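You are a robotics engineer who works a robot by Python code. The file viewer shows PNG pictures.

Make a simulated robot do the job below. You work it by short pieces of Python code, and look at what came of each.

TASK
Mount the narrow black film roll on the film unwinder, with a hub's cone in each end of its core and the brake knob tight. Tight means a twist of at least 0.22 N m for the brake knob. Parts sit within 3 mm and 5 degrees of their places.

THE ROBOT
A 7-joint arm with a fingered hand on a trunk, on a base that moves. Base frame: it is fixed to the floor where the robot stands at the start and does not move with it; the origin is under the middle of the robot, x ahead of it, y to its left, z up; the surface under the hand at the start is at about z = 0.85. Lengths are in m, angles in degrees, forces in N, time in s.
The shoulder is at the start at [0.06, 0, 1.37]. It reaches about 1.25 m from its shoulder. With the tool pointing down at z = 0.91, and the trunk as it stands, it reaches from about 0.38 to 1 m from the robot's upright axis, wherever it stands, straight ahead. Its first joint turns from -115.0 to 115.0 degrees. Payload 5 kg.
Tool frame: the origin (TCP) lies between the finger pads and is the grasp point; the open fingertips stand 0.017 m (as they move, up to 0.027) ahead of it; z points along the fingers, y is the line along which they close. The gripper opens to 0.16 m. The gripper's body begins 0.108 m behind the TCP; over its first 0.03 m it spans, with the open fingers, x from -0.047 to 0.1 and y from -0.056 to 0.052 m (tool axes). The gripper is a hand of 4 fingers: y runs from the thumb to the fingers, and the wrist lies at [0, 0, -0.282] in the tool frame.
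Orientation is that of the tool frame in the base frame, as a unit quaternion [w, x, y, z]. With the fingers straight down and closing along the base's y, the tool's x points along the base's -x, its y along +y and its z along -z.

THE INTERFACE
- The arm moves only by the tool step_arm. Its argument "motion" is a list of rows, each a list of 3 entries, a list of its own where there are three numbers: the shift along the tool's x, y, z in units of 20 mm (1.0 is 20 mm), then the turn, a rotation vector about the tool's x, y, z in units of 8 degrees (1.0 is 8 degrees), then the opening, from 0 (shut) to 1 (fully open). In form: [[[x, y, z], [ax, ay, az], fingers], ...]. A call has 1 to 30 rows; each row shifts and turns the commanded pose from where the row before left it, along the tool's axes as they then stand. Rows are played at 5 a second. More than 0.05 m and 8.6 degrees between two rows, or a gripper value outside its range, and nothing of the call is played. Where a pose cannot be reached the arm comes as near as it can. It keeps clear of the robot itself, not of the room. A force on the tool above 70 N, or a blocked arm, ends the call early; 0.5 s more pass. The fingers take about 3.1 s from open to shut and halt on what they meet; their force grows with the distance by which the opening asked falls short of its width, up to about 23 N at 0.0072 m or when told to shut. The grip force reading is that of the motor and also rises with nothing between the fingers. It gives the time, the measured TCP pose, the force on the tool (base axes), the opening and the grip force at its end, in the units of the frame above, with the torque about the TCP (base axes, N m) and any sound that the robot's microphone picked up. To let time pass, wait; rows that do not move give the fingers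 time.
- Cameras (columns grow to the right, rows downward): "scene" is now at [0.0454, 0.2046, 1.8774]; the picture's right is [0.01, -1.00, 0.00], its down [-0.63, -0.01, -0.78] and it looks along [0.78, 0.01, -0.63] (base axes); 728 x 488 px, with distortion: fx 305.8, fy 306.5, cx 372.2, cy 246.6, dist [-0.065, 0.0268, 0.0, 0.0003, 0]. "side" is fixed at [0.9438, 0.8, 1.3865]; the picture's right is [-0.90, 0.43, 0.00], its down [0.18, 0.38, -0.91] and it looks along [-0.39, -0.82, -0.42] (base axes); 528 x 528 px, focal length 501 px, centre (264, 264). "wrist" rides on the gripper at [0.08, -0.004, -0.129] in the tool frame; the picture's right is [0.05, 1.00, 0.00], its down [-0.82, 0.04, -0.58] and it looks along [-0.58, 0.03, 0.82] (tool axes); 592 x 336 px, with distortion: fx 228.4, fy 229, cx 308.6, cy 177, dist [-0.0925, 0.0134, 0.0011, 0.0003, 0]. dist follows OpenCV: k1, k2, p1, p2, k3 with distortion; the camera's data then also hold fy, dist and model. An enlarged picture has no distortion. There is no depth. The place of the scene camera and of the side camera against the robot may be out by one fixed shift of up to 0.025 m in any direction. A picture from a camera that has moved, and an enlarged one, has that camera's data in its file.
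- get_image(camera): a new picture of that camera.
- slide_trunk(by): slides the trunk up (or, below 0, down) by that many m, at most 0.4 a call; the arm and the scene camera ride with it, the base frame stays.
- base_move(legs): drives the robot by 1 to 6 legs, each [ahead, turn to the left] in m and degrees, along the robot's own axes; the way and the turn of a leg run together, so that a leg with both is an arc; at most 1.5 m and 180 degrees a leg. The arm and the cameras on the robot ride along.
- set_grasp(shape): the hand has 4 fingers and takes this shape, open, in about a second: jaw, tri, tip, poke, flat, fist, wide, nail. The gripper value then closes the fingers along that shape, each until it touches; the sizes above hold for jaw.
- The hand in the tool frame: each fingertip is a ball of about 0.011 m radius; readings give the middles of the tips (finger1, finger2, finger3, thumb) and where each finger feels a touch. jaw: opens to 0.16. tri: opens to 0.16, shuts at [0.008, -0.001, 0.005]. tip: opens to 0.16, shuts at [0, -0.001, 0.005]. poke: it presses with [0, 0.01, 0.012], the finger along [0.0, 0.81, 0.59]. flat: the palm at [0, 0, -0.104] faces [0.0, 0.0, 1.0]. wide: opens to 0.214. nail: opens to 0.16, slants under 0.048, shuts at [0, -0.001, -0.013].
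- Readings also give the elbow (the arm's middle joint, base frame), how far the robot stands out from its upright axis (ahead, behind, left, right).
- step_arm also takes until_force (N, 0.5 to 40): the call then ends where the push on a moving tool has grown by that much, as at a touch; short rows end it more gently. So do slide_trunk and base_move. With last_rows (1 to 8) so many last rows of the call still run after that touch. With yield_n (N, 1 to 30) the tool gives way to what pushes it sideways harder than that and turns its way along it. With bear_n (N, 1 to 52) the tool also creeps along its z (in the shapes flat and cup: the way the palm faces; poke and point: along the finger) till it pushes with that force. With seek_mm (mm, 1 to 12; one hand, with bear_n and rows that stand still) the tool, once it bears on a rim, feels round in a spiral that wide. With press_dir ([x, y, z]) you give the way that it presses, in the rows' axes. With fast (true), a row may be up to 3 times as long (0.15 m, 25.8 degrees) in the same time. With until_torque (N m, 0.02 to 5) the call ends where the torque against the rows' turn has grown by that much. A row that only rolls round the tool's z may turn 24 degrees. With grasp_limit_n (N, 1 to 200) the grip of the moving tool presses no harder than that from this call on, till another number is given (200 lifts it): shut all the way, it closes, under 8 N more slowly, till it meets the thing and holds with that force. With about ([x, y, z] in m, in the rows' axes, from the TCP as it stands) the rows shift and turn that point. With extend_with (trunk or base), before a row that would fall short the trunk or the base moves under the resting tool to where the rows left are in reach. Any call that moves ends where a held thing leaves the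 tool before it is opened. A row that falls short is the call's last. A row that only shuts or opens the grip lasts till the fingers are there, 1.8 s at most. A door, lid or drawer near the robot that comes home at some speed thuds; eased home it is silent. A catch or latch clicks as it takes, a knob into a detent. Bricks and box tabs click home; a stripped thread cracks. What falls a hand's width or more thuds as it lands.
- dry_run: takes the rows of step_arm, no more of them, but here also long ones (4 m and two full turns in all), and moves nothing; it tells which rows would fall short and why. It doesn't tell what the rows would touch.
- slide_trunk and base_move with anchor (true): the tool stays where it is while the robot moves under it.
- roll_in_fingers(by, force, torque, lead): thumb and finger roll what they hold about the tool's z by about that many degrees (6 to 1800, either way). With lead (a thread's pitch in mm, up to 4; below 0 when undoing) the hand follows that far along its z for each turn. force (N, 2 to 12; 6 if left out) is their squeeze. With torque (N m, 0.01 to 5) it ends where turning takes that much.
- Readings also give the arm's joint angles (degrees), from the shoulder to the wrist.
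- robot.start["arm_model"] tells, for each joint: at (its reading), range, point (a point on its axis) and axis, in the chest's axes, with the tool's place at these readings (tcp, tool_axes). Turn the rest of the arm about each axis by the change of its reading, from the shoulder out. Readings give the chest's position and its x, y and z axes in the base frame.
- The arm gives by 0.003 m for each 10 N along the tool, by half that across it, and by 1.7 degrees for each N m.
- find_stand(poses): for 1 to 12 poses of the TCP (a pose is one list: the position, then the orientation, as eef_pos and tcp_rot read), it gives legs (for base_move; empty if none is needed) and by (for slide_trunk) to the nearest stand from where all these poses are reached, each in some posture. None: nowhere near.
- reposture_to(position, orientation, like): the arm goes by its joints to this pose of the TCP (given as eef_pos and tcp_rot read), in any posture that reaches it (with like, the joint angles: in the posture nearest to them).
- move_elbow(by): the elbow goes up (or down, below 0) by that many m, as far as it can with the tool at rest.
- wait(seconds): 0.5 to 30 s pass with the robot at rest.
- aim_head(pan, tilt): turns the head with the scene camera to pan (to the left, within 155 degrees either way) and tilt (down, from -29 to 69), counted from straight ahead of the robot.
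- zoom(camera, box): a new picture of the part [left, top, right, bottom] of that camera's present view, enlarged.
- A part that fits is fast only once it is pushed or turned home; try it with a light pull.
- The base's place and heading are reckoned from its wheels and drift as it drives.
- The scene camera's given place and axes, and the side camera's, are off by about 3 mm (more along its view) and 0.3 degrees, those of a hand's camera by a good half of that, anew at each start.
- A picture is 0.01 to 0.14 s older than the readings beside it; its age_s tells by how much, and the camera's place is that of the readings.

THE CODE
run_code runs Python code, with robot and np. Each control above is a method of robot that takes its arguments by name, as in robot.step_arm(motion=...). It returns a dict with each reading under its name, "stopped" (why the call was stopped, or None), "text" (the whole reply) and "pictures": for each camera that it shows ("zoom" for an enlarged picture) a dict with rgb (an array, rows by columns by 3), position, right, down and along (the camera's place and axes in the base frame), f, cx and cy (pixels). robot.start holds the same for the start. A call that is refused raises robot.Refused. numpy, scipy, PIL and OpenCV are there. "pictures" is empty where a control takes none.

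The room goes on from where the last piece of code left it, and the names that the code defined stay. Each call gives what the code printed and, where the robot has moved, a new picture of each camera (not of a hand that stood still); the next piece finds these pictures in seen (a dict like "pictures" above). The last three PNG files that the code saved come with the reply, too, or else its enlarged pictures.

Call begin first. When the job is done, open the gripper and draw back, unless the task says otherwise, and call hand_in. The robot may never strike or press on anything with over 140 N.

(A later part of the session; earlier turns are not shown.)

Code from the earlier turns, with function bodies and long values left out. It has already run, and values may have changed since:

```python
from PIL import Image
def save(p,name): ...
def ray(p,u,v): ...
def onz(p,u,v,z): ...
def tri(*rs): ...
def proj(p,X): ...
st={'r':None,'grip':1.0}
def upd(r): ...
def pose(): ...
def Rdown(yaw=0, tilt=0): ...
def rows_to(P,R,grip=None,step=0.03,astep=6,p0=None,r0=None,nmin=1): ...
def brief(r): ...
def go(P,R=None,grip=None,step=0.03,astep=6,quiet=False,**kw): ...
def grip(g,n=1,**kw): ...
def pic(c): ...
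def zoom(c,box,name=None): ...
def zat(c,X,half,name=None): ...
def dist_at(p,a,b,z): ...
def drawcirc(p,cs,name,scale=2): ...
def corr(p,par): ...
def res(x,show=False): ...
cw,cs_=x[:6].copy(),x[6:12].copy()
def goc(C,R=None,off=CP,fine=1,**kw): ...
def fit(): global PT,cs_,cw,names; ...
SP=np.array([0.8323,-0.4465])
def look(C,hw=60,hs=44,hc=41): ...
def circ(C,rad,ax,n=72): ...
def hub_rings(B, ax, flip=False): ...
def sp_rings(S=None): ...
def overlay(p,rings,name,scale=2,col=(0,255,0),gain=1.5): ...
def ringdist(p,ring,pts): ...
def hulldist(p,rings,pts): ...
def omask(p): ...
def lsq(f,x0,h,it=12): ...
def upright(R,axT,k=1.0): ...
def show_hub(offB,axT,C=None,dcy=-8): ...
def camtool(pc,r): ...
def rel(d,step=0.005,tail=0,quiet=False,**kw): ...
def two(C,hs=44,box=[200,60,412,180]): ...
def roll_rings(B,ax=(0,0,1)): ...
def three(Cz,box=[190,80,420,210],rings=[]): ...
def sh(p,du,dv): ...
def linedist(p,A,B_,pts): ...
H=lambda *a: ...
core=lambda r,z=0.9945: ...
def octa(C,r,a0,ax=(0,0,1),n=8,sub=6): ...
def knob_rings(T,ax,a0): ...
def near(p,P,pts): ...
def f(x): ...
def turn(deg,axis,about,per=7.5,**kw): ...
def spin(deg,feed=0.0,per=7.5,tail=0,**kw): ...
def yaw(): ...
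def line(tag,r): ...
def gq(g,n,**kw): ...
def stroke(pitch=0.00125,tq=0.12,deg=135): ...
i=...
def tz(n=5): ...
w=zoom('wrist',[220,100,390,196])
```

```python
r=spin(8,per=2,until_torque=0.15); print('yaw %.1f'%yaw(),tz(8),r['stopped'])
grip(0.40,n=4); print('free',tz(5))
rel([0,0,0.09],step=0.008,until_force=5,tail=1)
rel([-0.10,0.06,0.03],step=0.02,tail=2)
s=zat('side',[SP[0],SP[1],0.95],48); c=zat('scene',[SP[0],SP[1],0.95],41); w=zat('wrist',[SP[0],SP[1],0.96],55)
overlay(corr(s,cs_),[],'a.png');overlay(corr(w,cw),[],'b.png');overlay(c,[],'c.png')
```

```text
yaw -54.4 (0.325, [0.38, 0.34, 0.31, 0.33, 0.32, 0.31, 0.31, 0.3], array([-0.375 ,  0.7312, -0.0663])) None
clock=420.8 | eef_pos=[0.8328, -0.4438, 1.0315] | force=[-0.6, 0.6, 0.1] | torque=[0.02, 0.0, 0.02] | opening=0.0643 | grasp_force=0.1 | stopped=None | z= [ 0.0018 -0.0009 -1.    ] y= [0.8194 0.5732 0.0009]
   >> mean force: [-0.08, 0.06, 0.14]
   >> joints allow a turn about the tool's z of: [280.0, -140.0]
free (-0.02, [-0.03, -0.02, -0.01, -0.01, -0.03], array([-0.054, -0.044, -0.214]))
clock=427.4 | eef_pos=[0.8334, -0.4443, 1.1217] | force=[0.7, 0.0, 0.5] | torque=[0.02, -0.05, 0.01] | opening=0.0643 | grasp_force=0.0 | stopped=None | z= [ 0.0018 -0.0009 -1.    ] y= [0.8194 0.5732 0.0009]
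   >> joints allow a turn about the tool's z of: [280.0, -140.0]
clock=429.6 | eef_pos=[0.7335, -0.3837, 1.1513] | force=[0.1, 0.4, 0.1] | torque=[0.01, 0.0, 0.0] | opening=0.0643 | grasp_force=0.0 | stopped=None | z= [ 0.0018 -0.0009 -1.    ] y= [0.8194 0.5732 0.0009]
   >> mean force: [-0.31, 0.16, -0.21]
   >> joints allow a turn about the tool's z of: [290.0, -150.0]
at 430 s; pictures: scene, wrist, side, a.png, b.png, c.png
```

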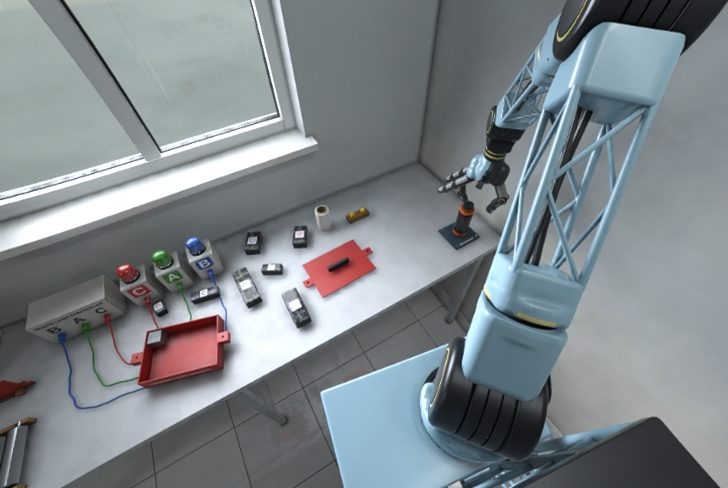

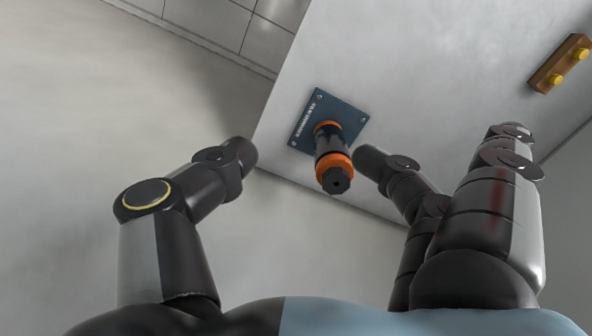

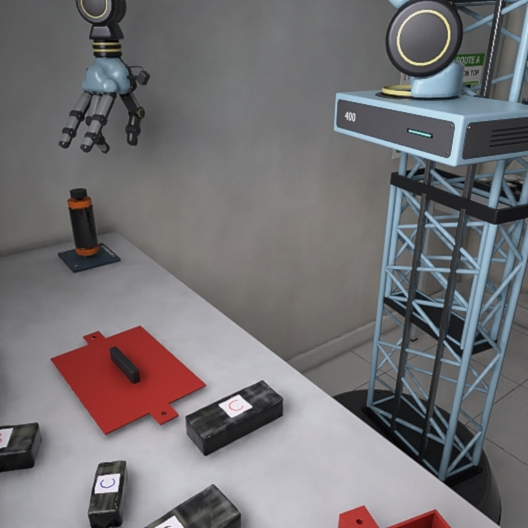

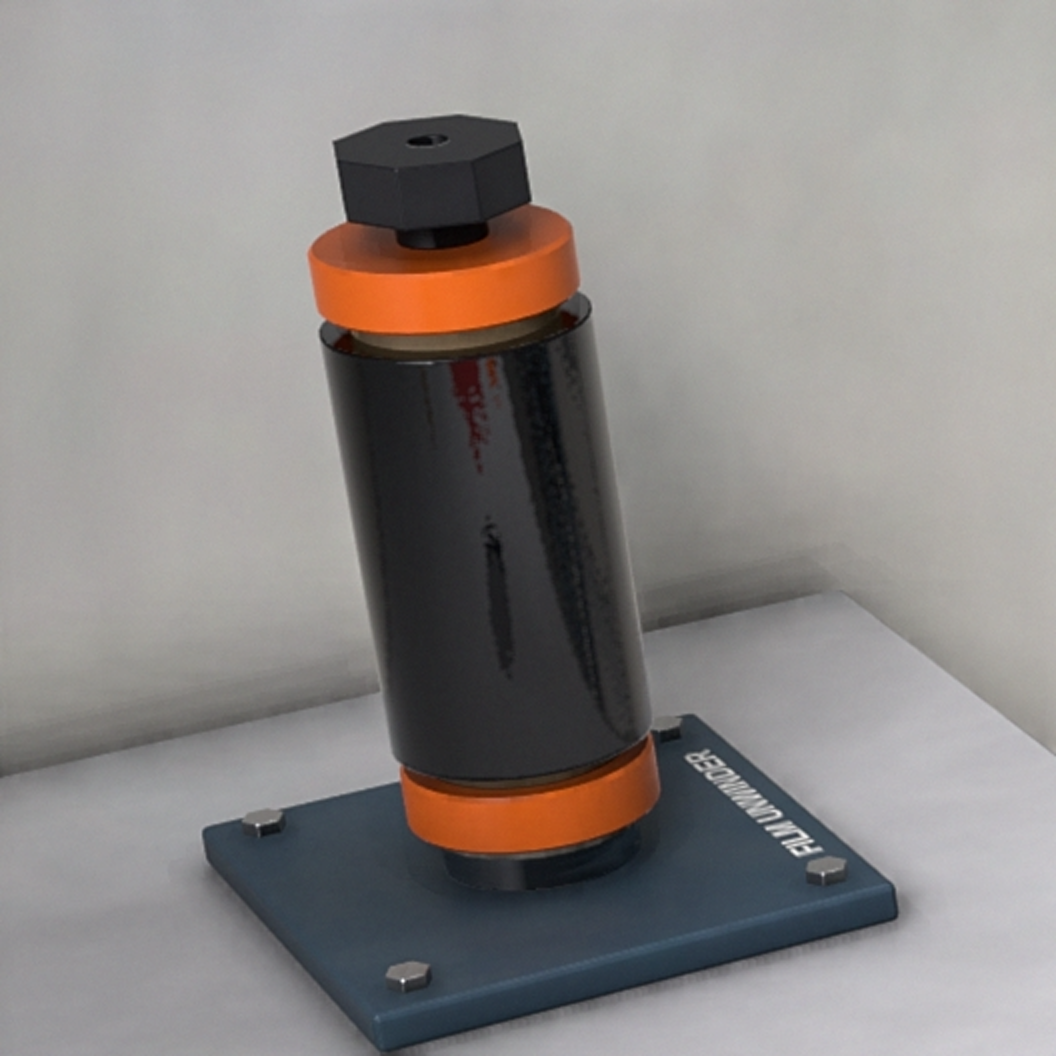

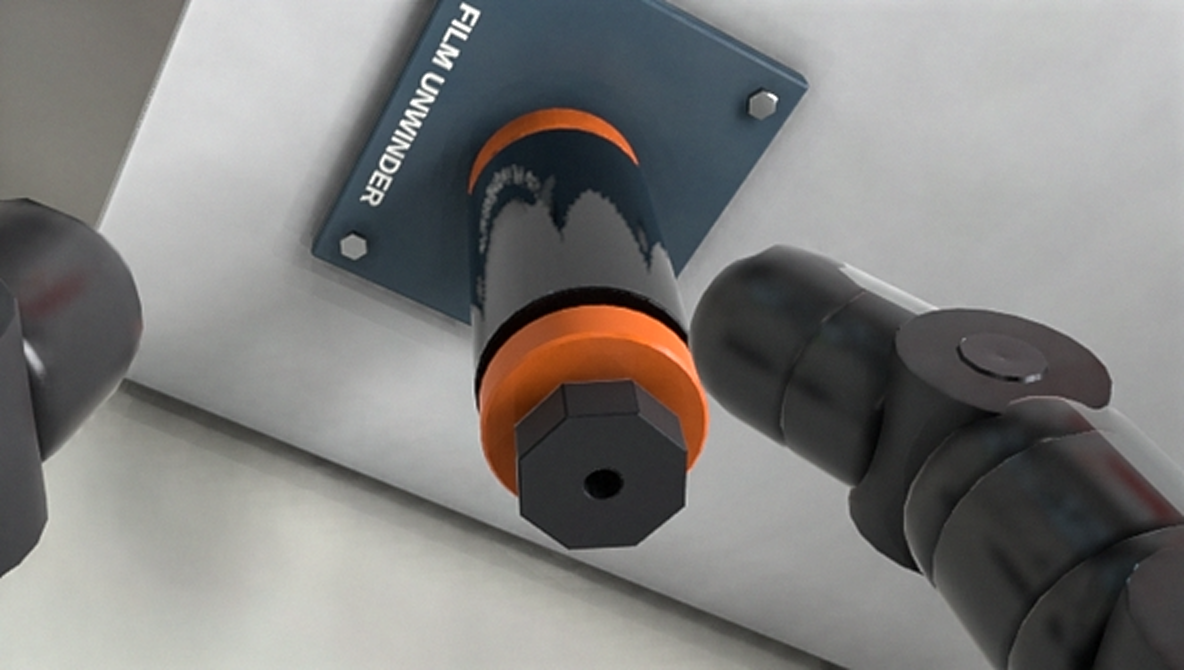

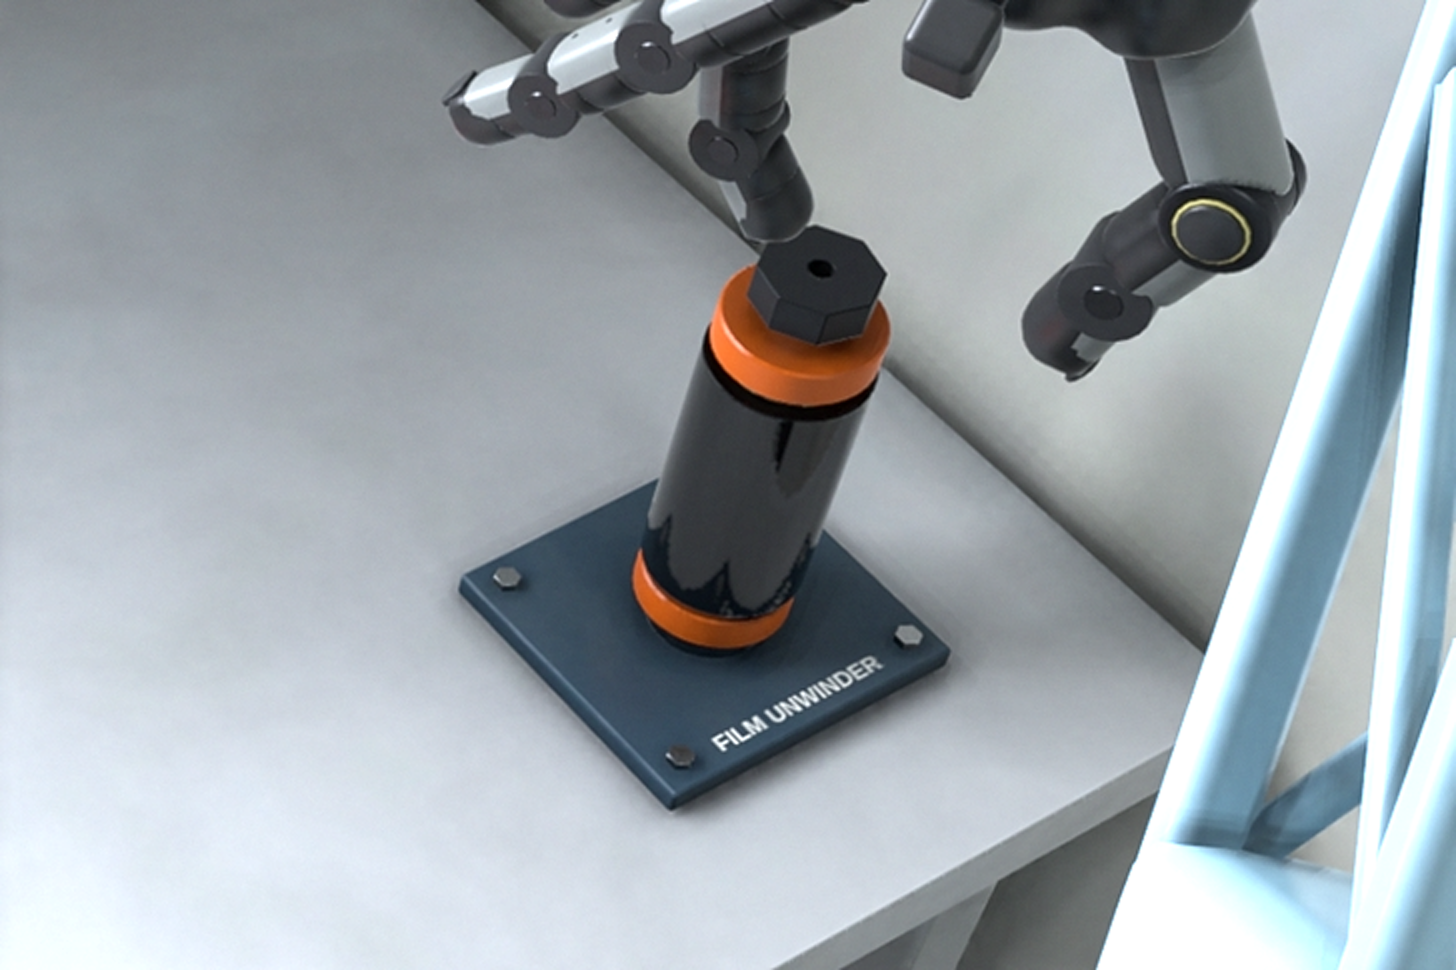

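```python
goc([0.66,-0.25,1.22],Rdown(-20,0),off=np.zeros(3),fine=0,step=0.025)
r=upd(robot.set_grasp(shape='jaw')); st['grip']=1.0
grip(1.0,n=3)
a=robot.start['pictures']['side']['rgb'];b=pic('side')['rgb']
Image.fromarray(np.concatenate([a,b],1)).save('a.png')
```

```text
clock=431.4 | eef_pos=[0.6595, -0.252, 1.221] | force=[0.1, 0.1, -0.4] | torque=[-0.03, 0.03, -0.02] | opening=0.0643 | grasp_force=0.0 | stopped=None | z= [-0.0023 -0.0016 -1.    ] y= [ 0.3445  0.9388 -0.0023]
   >> joints allow a turn about the tool's z of: [330.0, -130.0]
   centre [ 0.6595 -0.252   1.221 ]
clock=433.0 | eef_pos=[0.6597, -0.2523, 1.2213] | force=[0.6, -0.2, -0.9] | torque=[0.01, 0.02, 0.01] | opening=0.1601 | grasp_force=0.0 | stopped=None | z= [-0.0063 -0.0009 -1.    ] y= [ 0.3466  0.938  -0.003 ]
   >> mean force: [-0.07, 0.07, -0.02]
   >> joints allow a turn about the tool's z of: [330.0, -130.0]
at 433 s; pictures: scene, wrist, side, a.png
```

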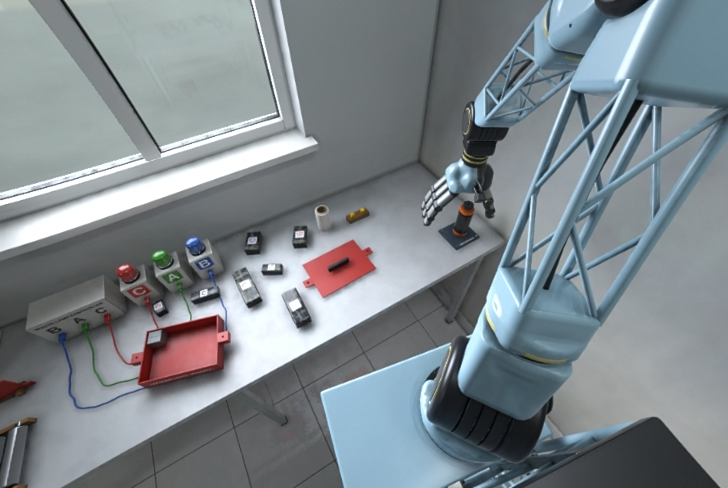

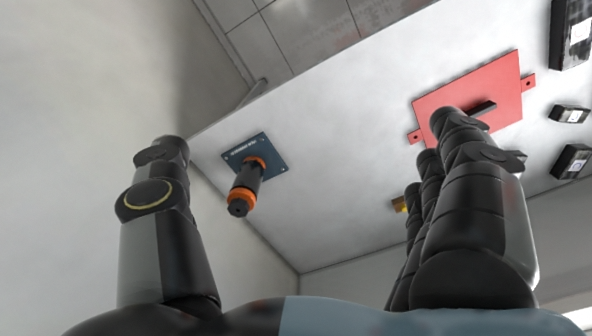

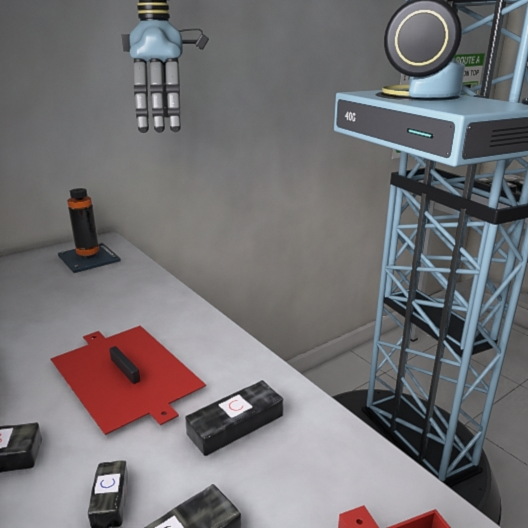

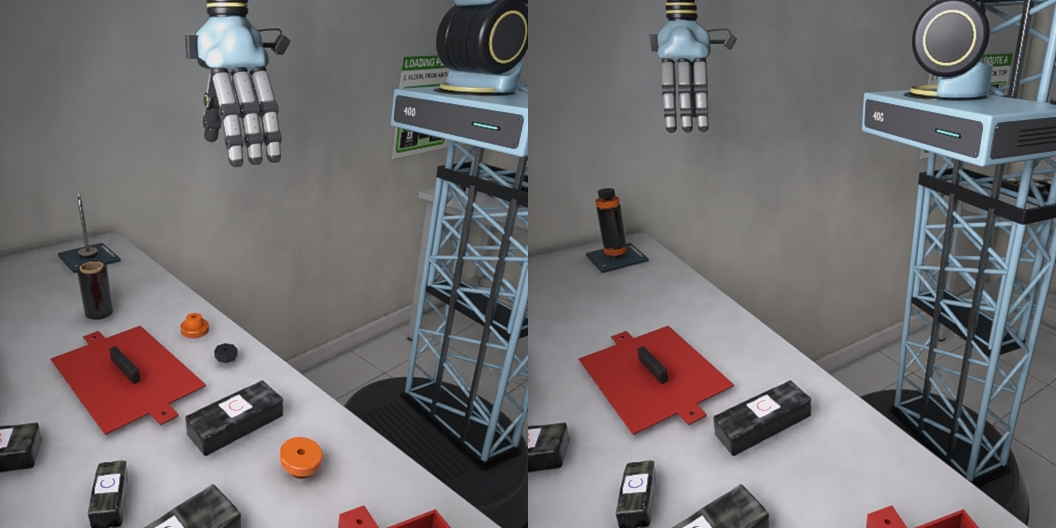

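Request:
hand_in()

```text
Handed in.
```

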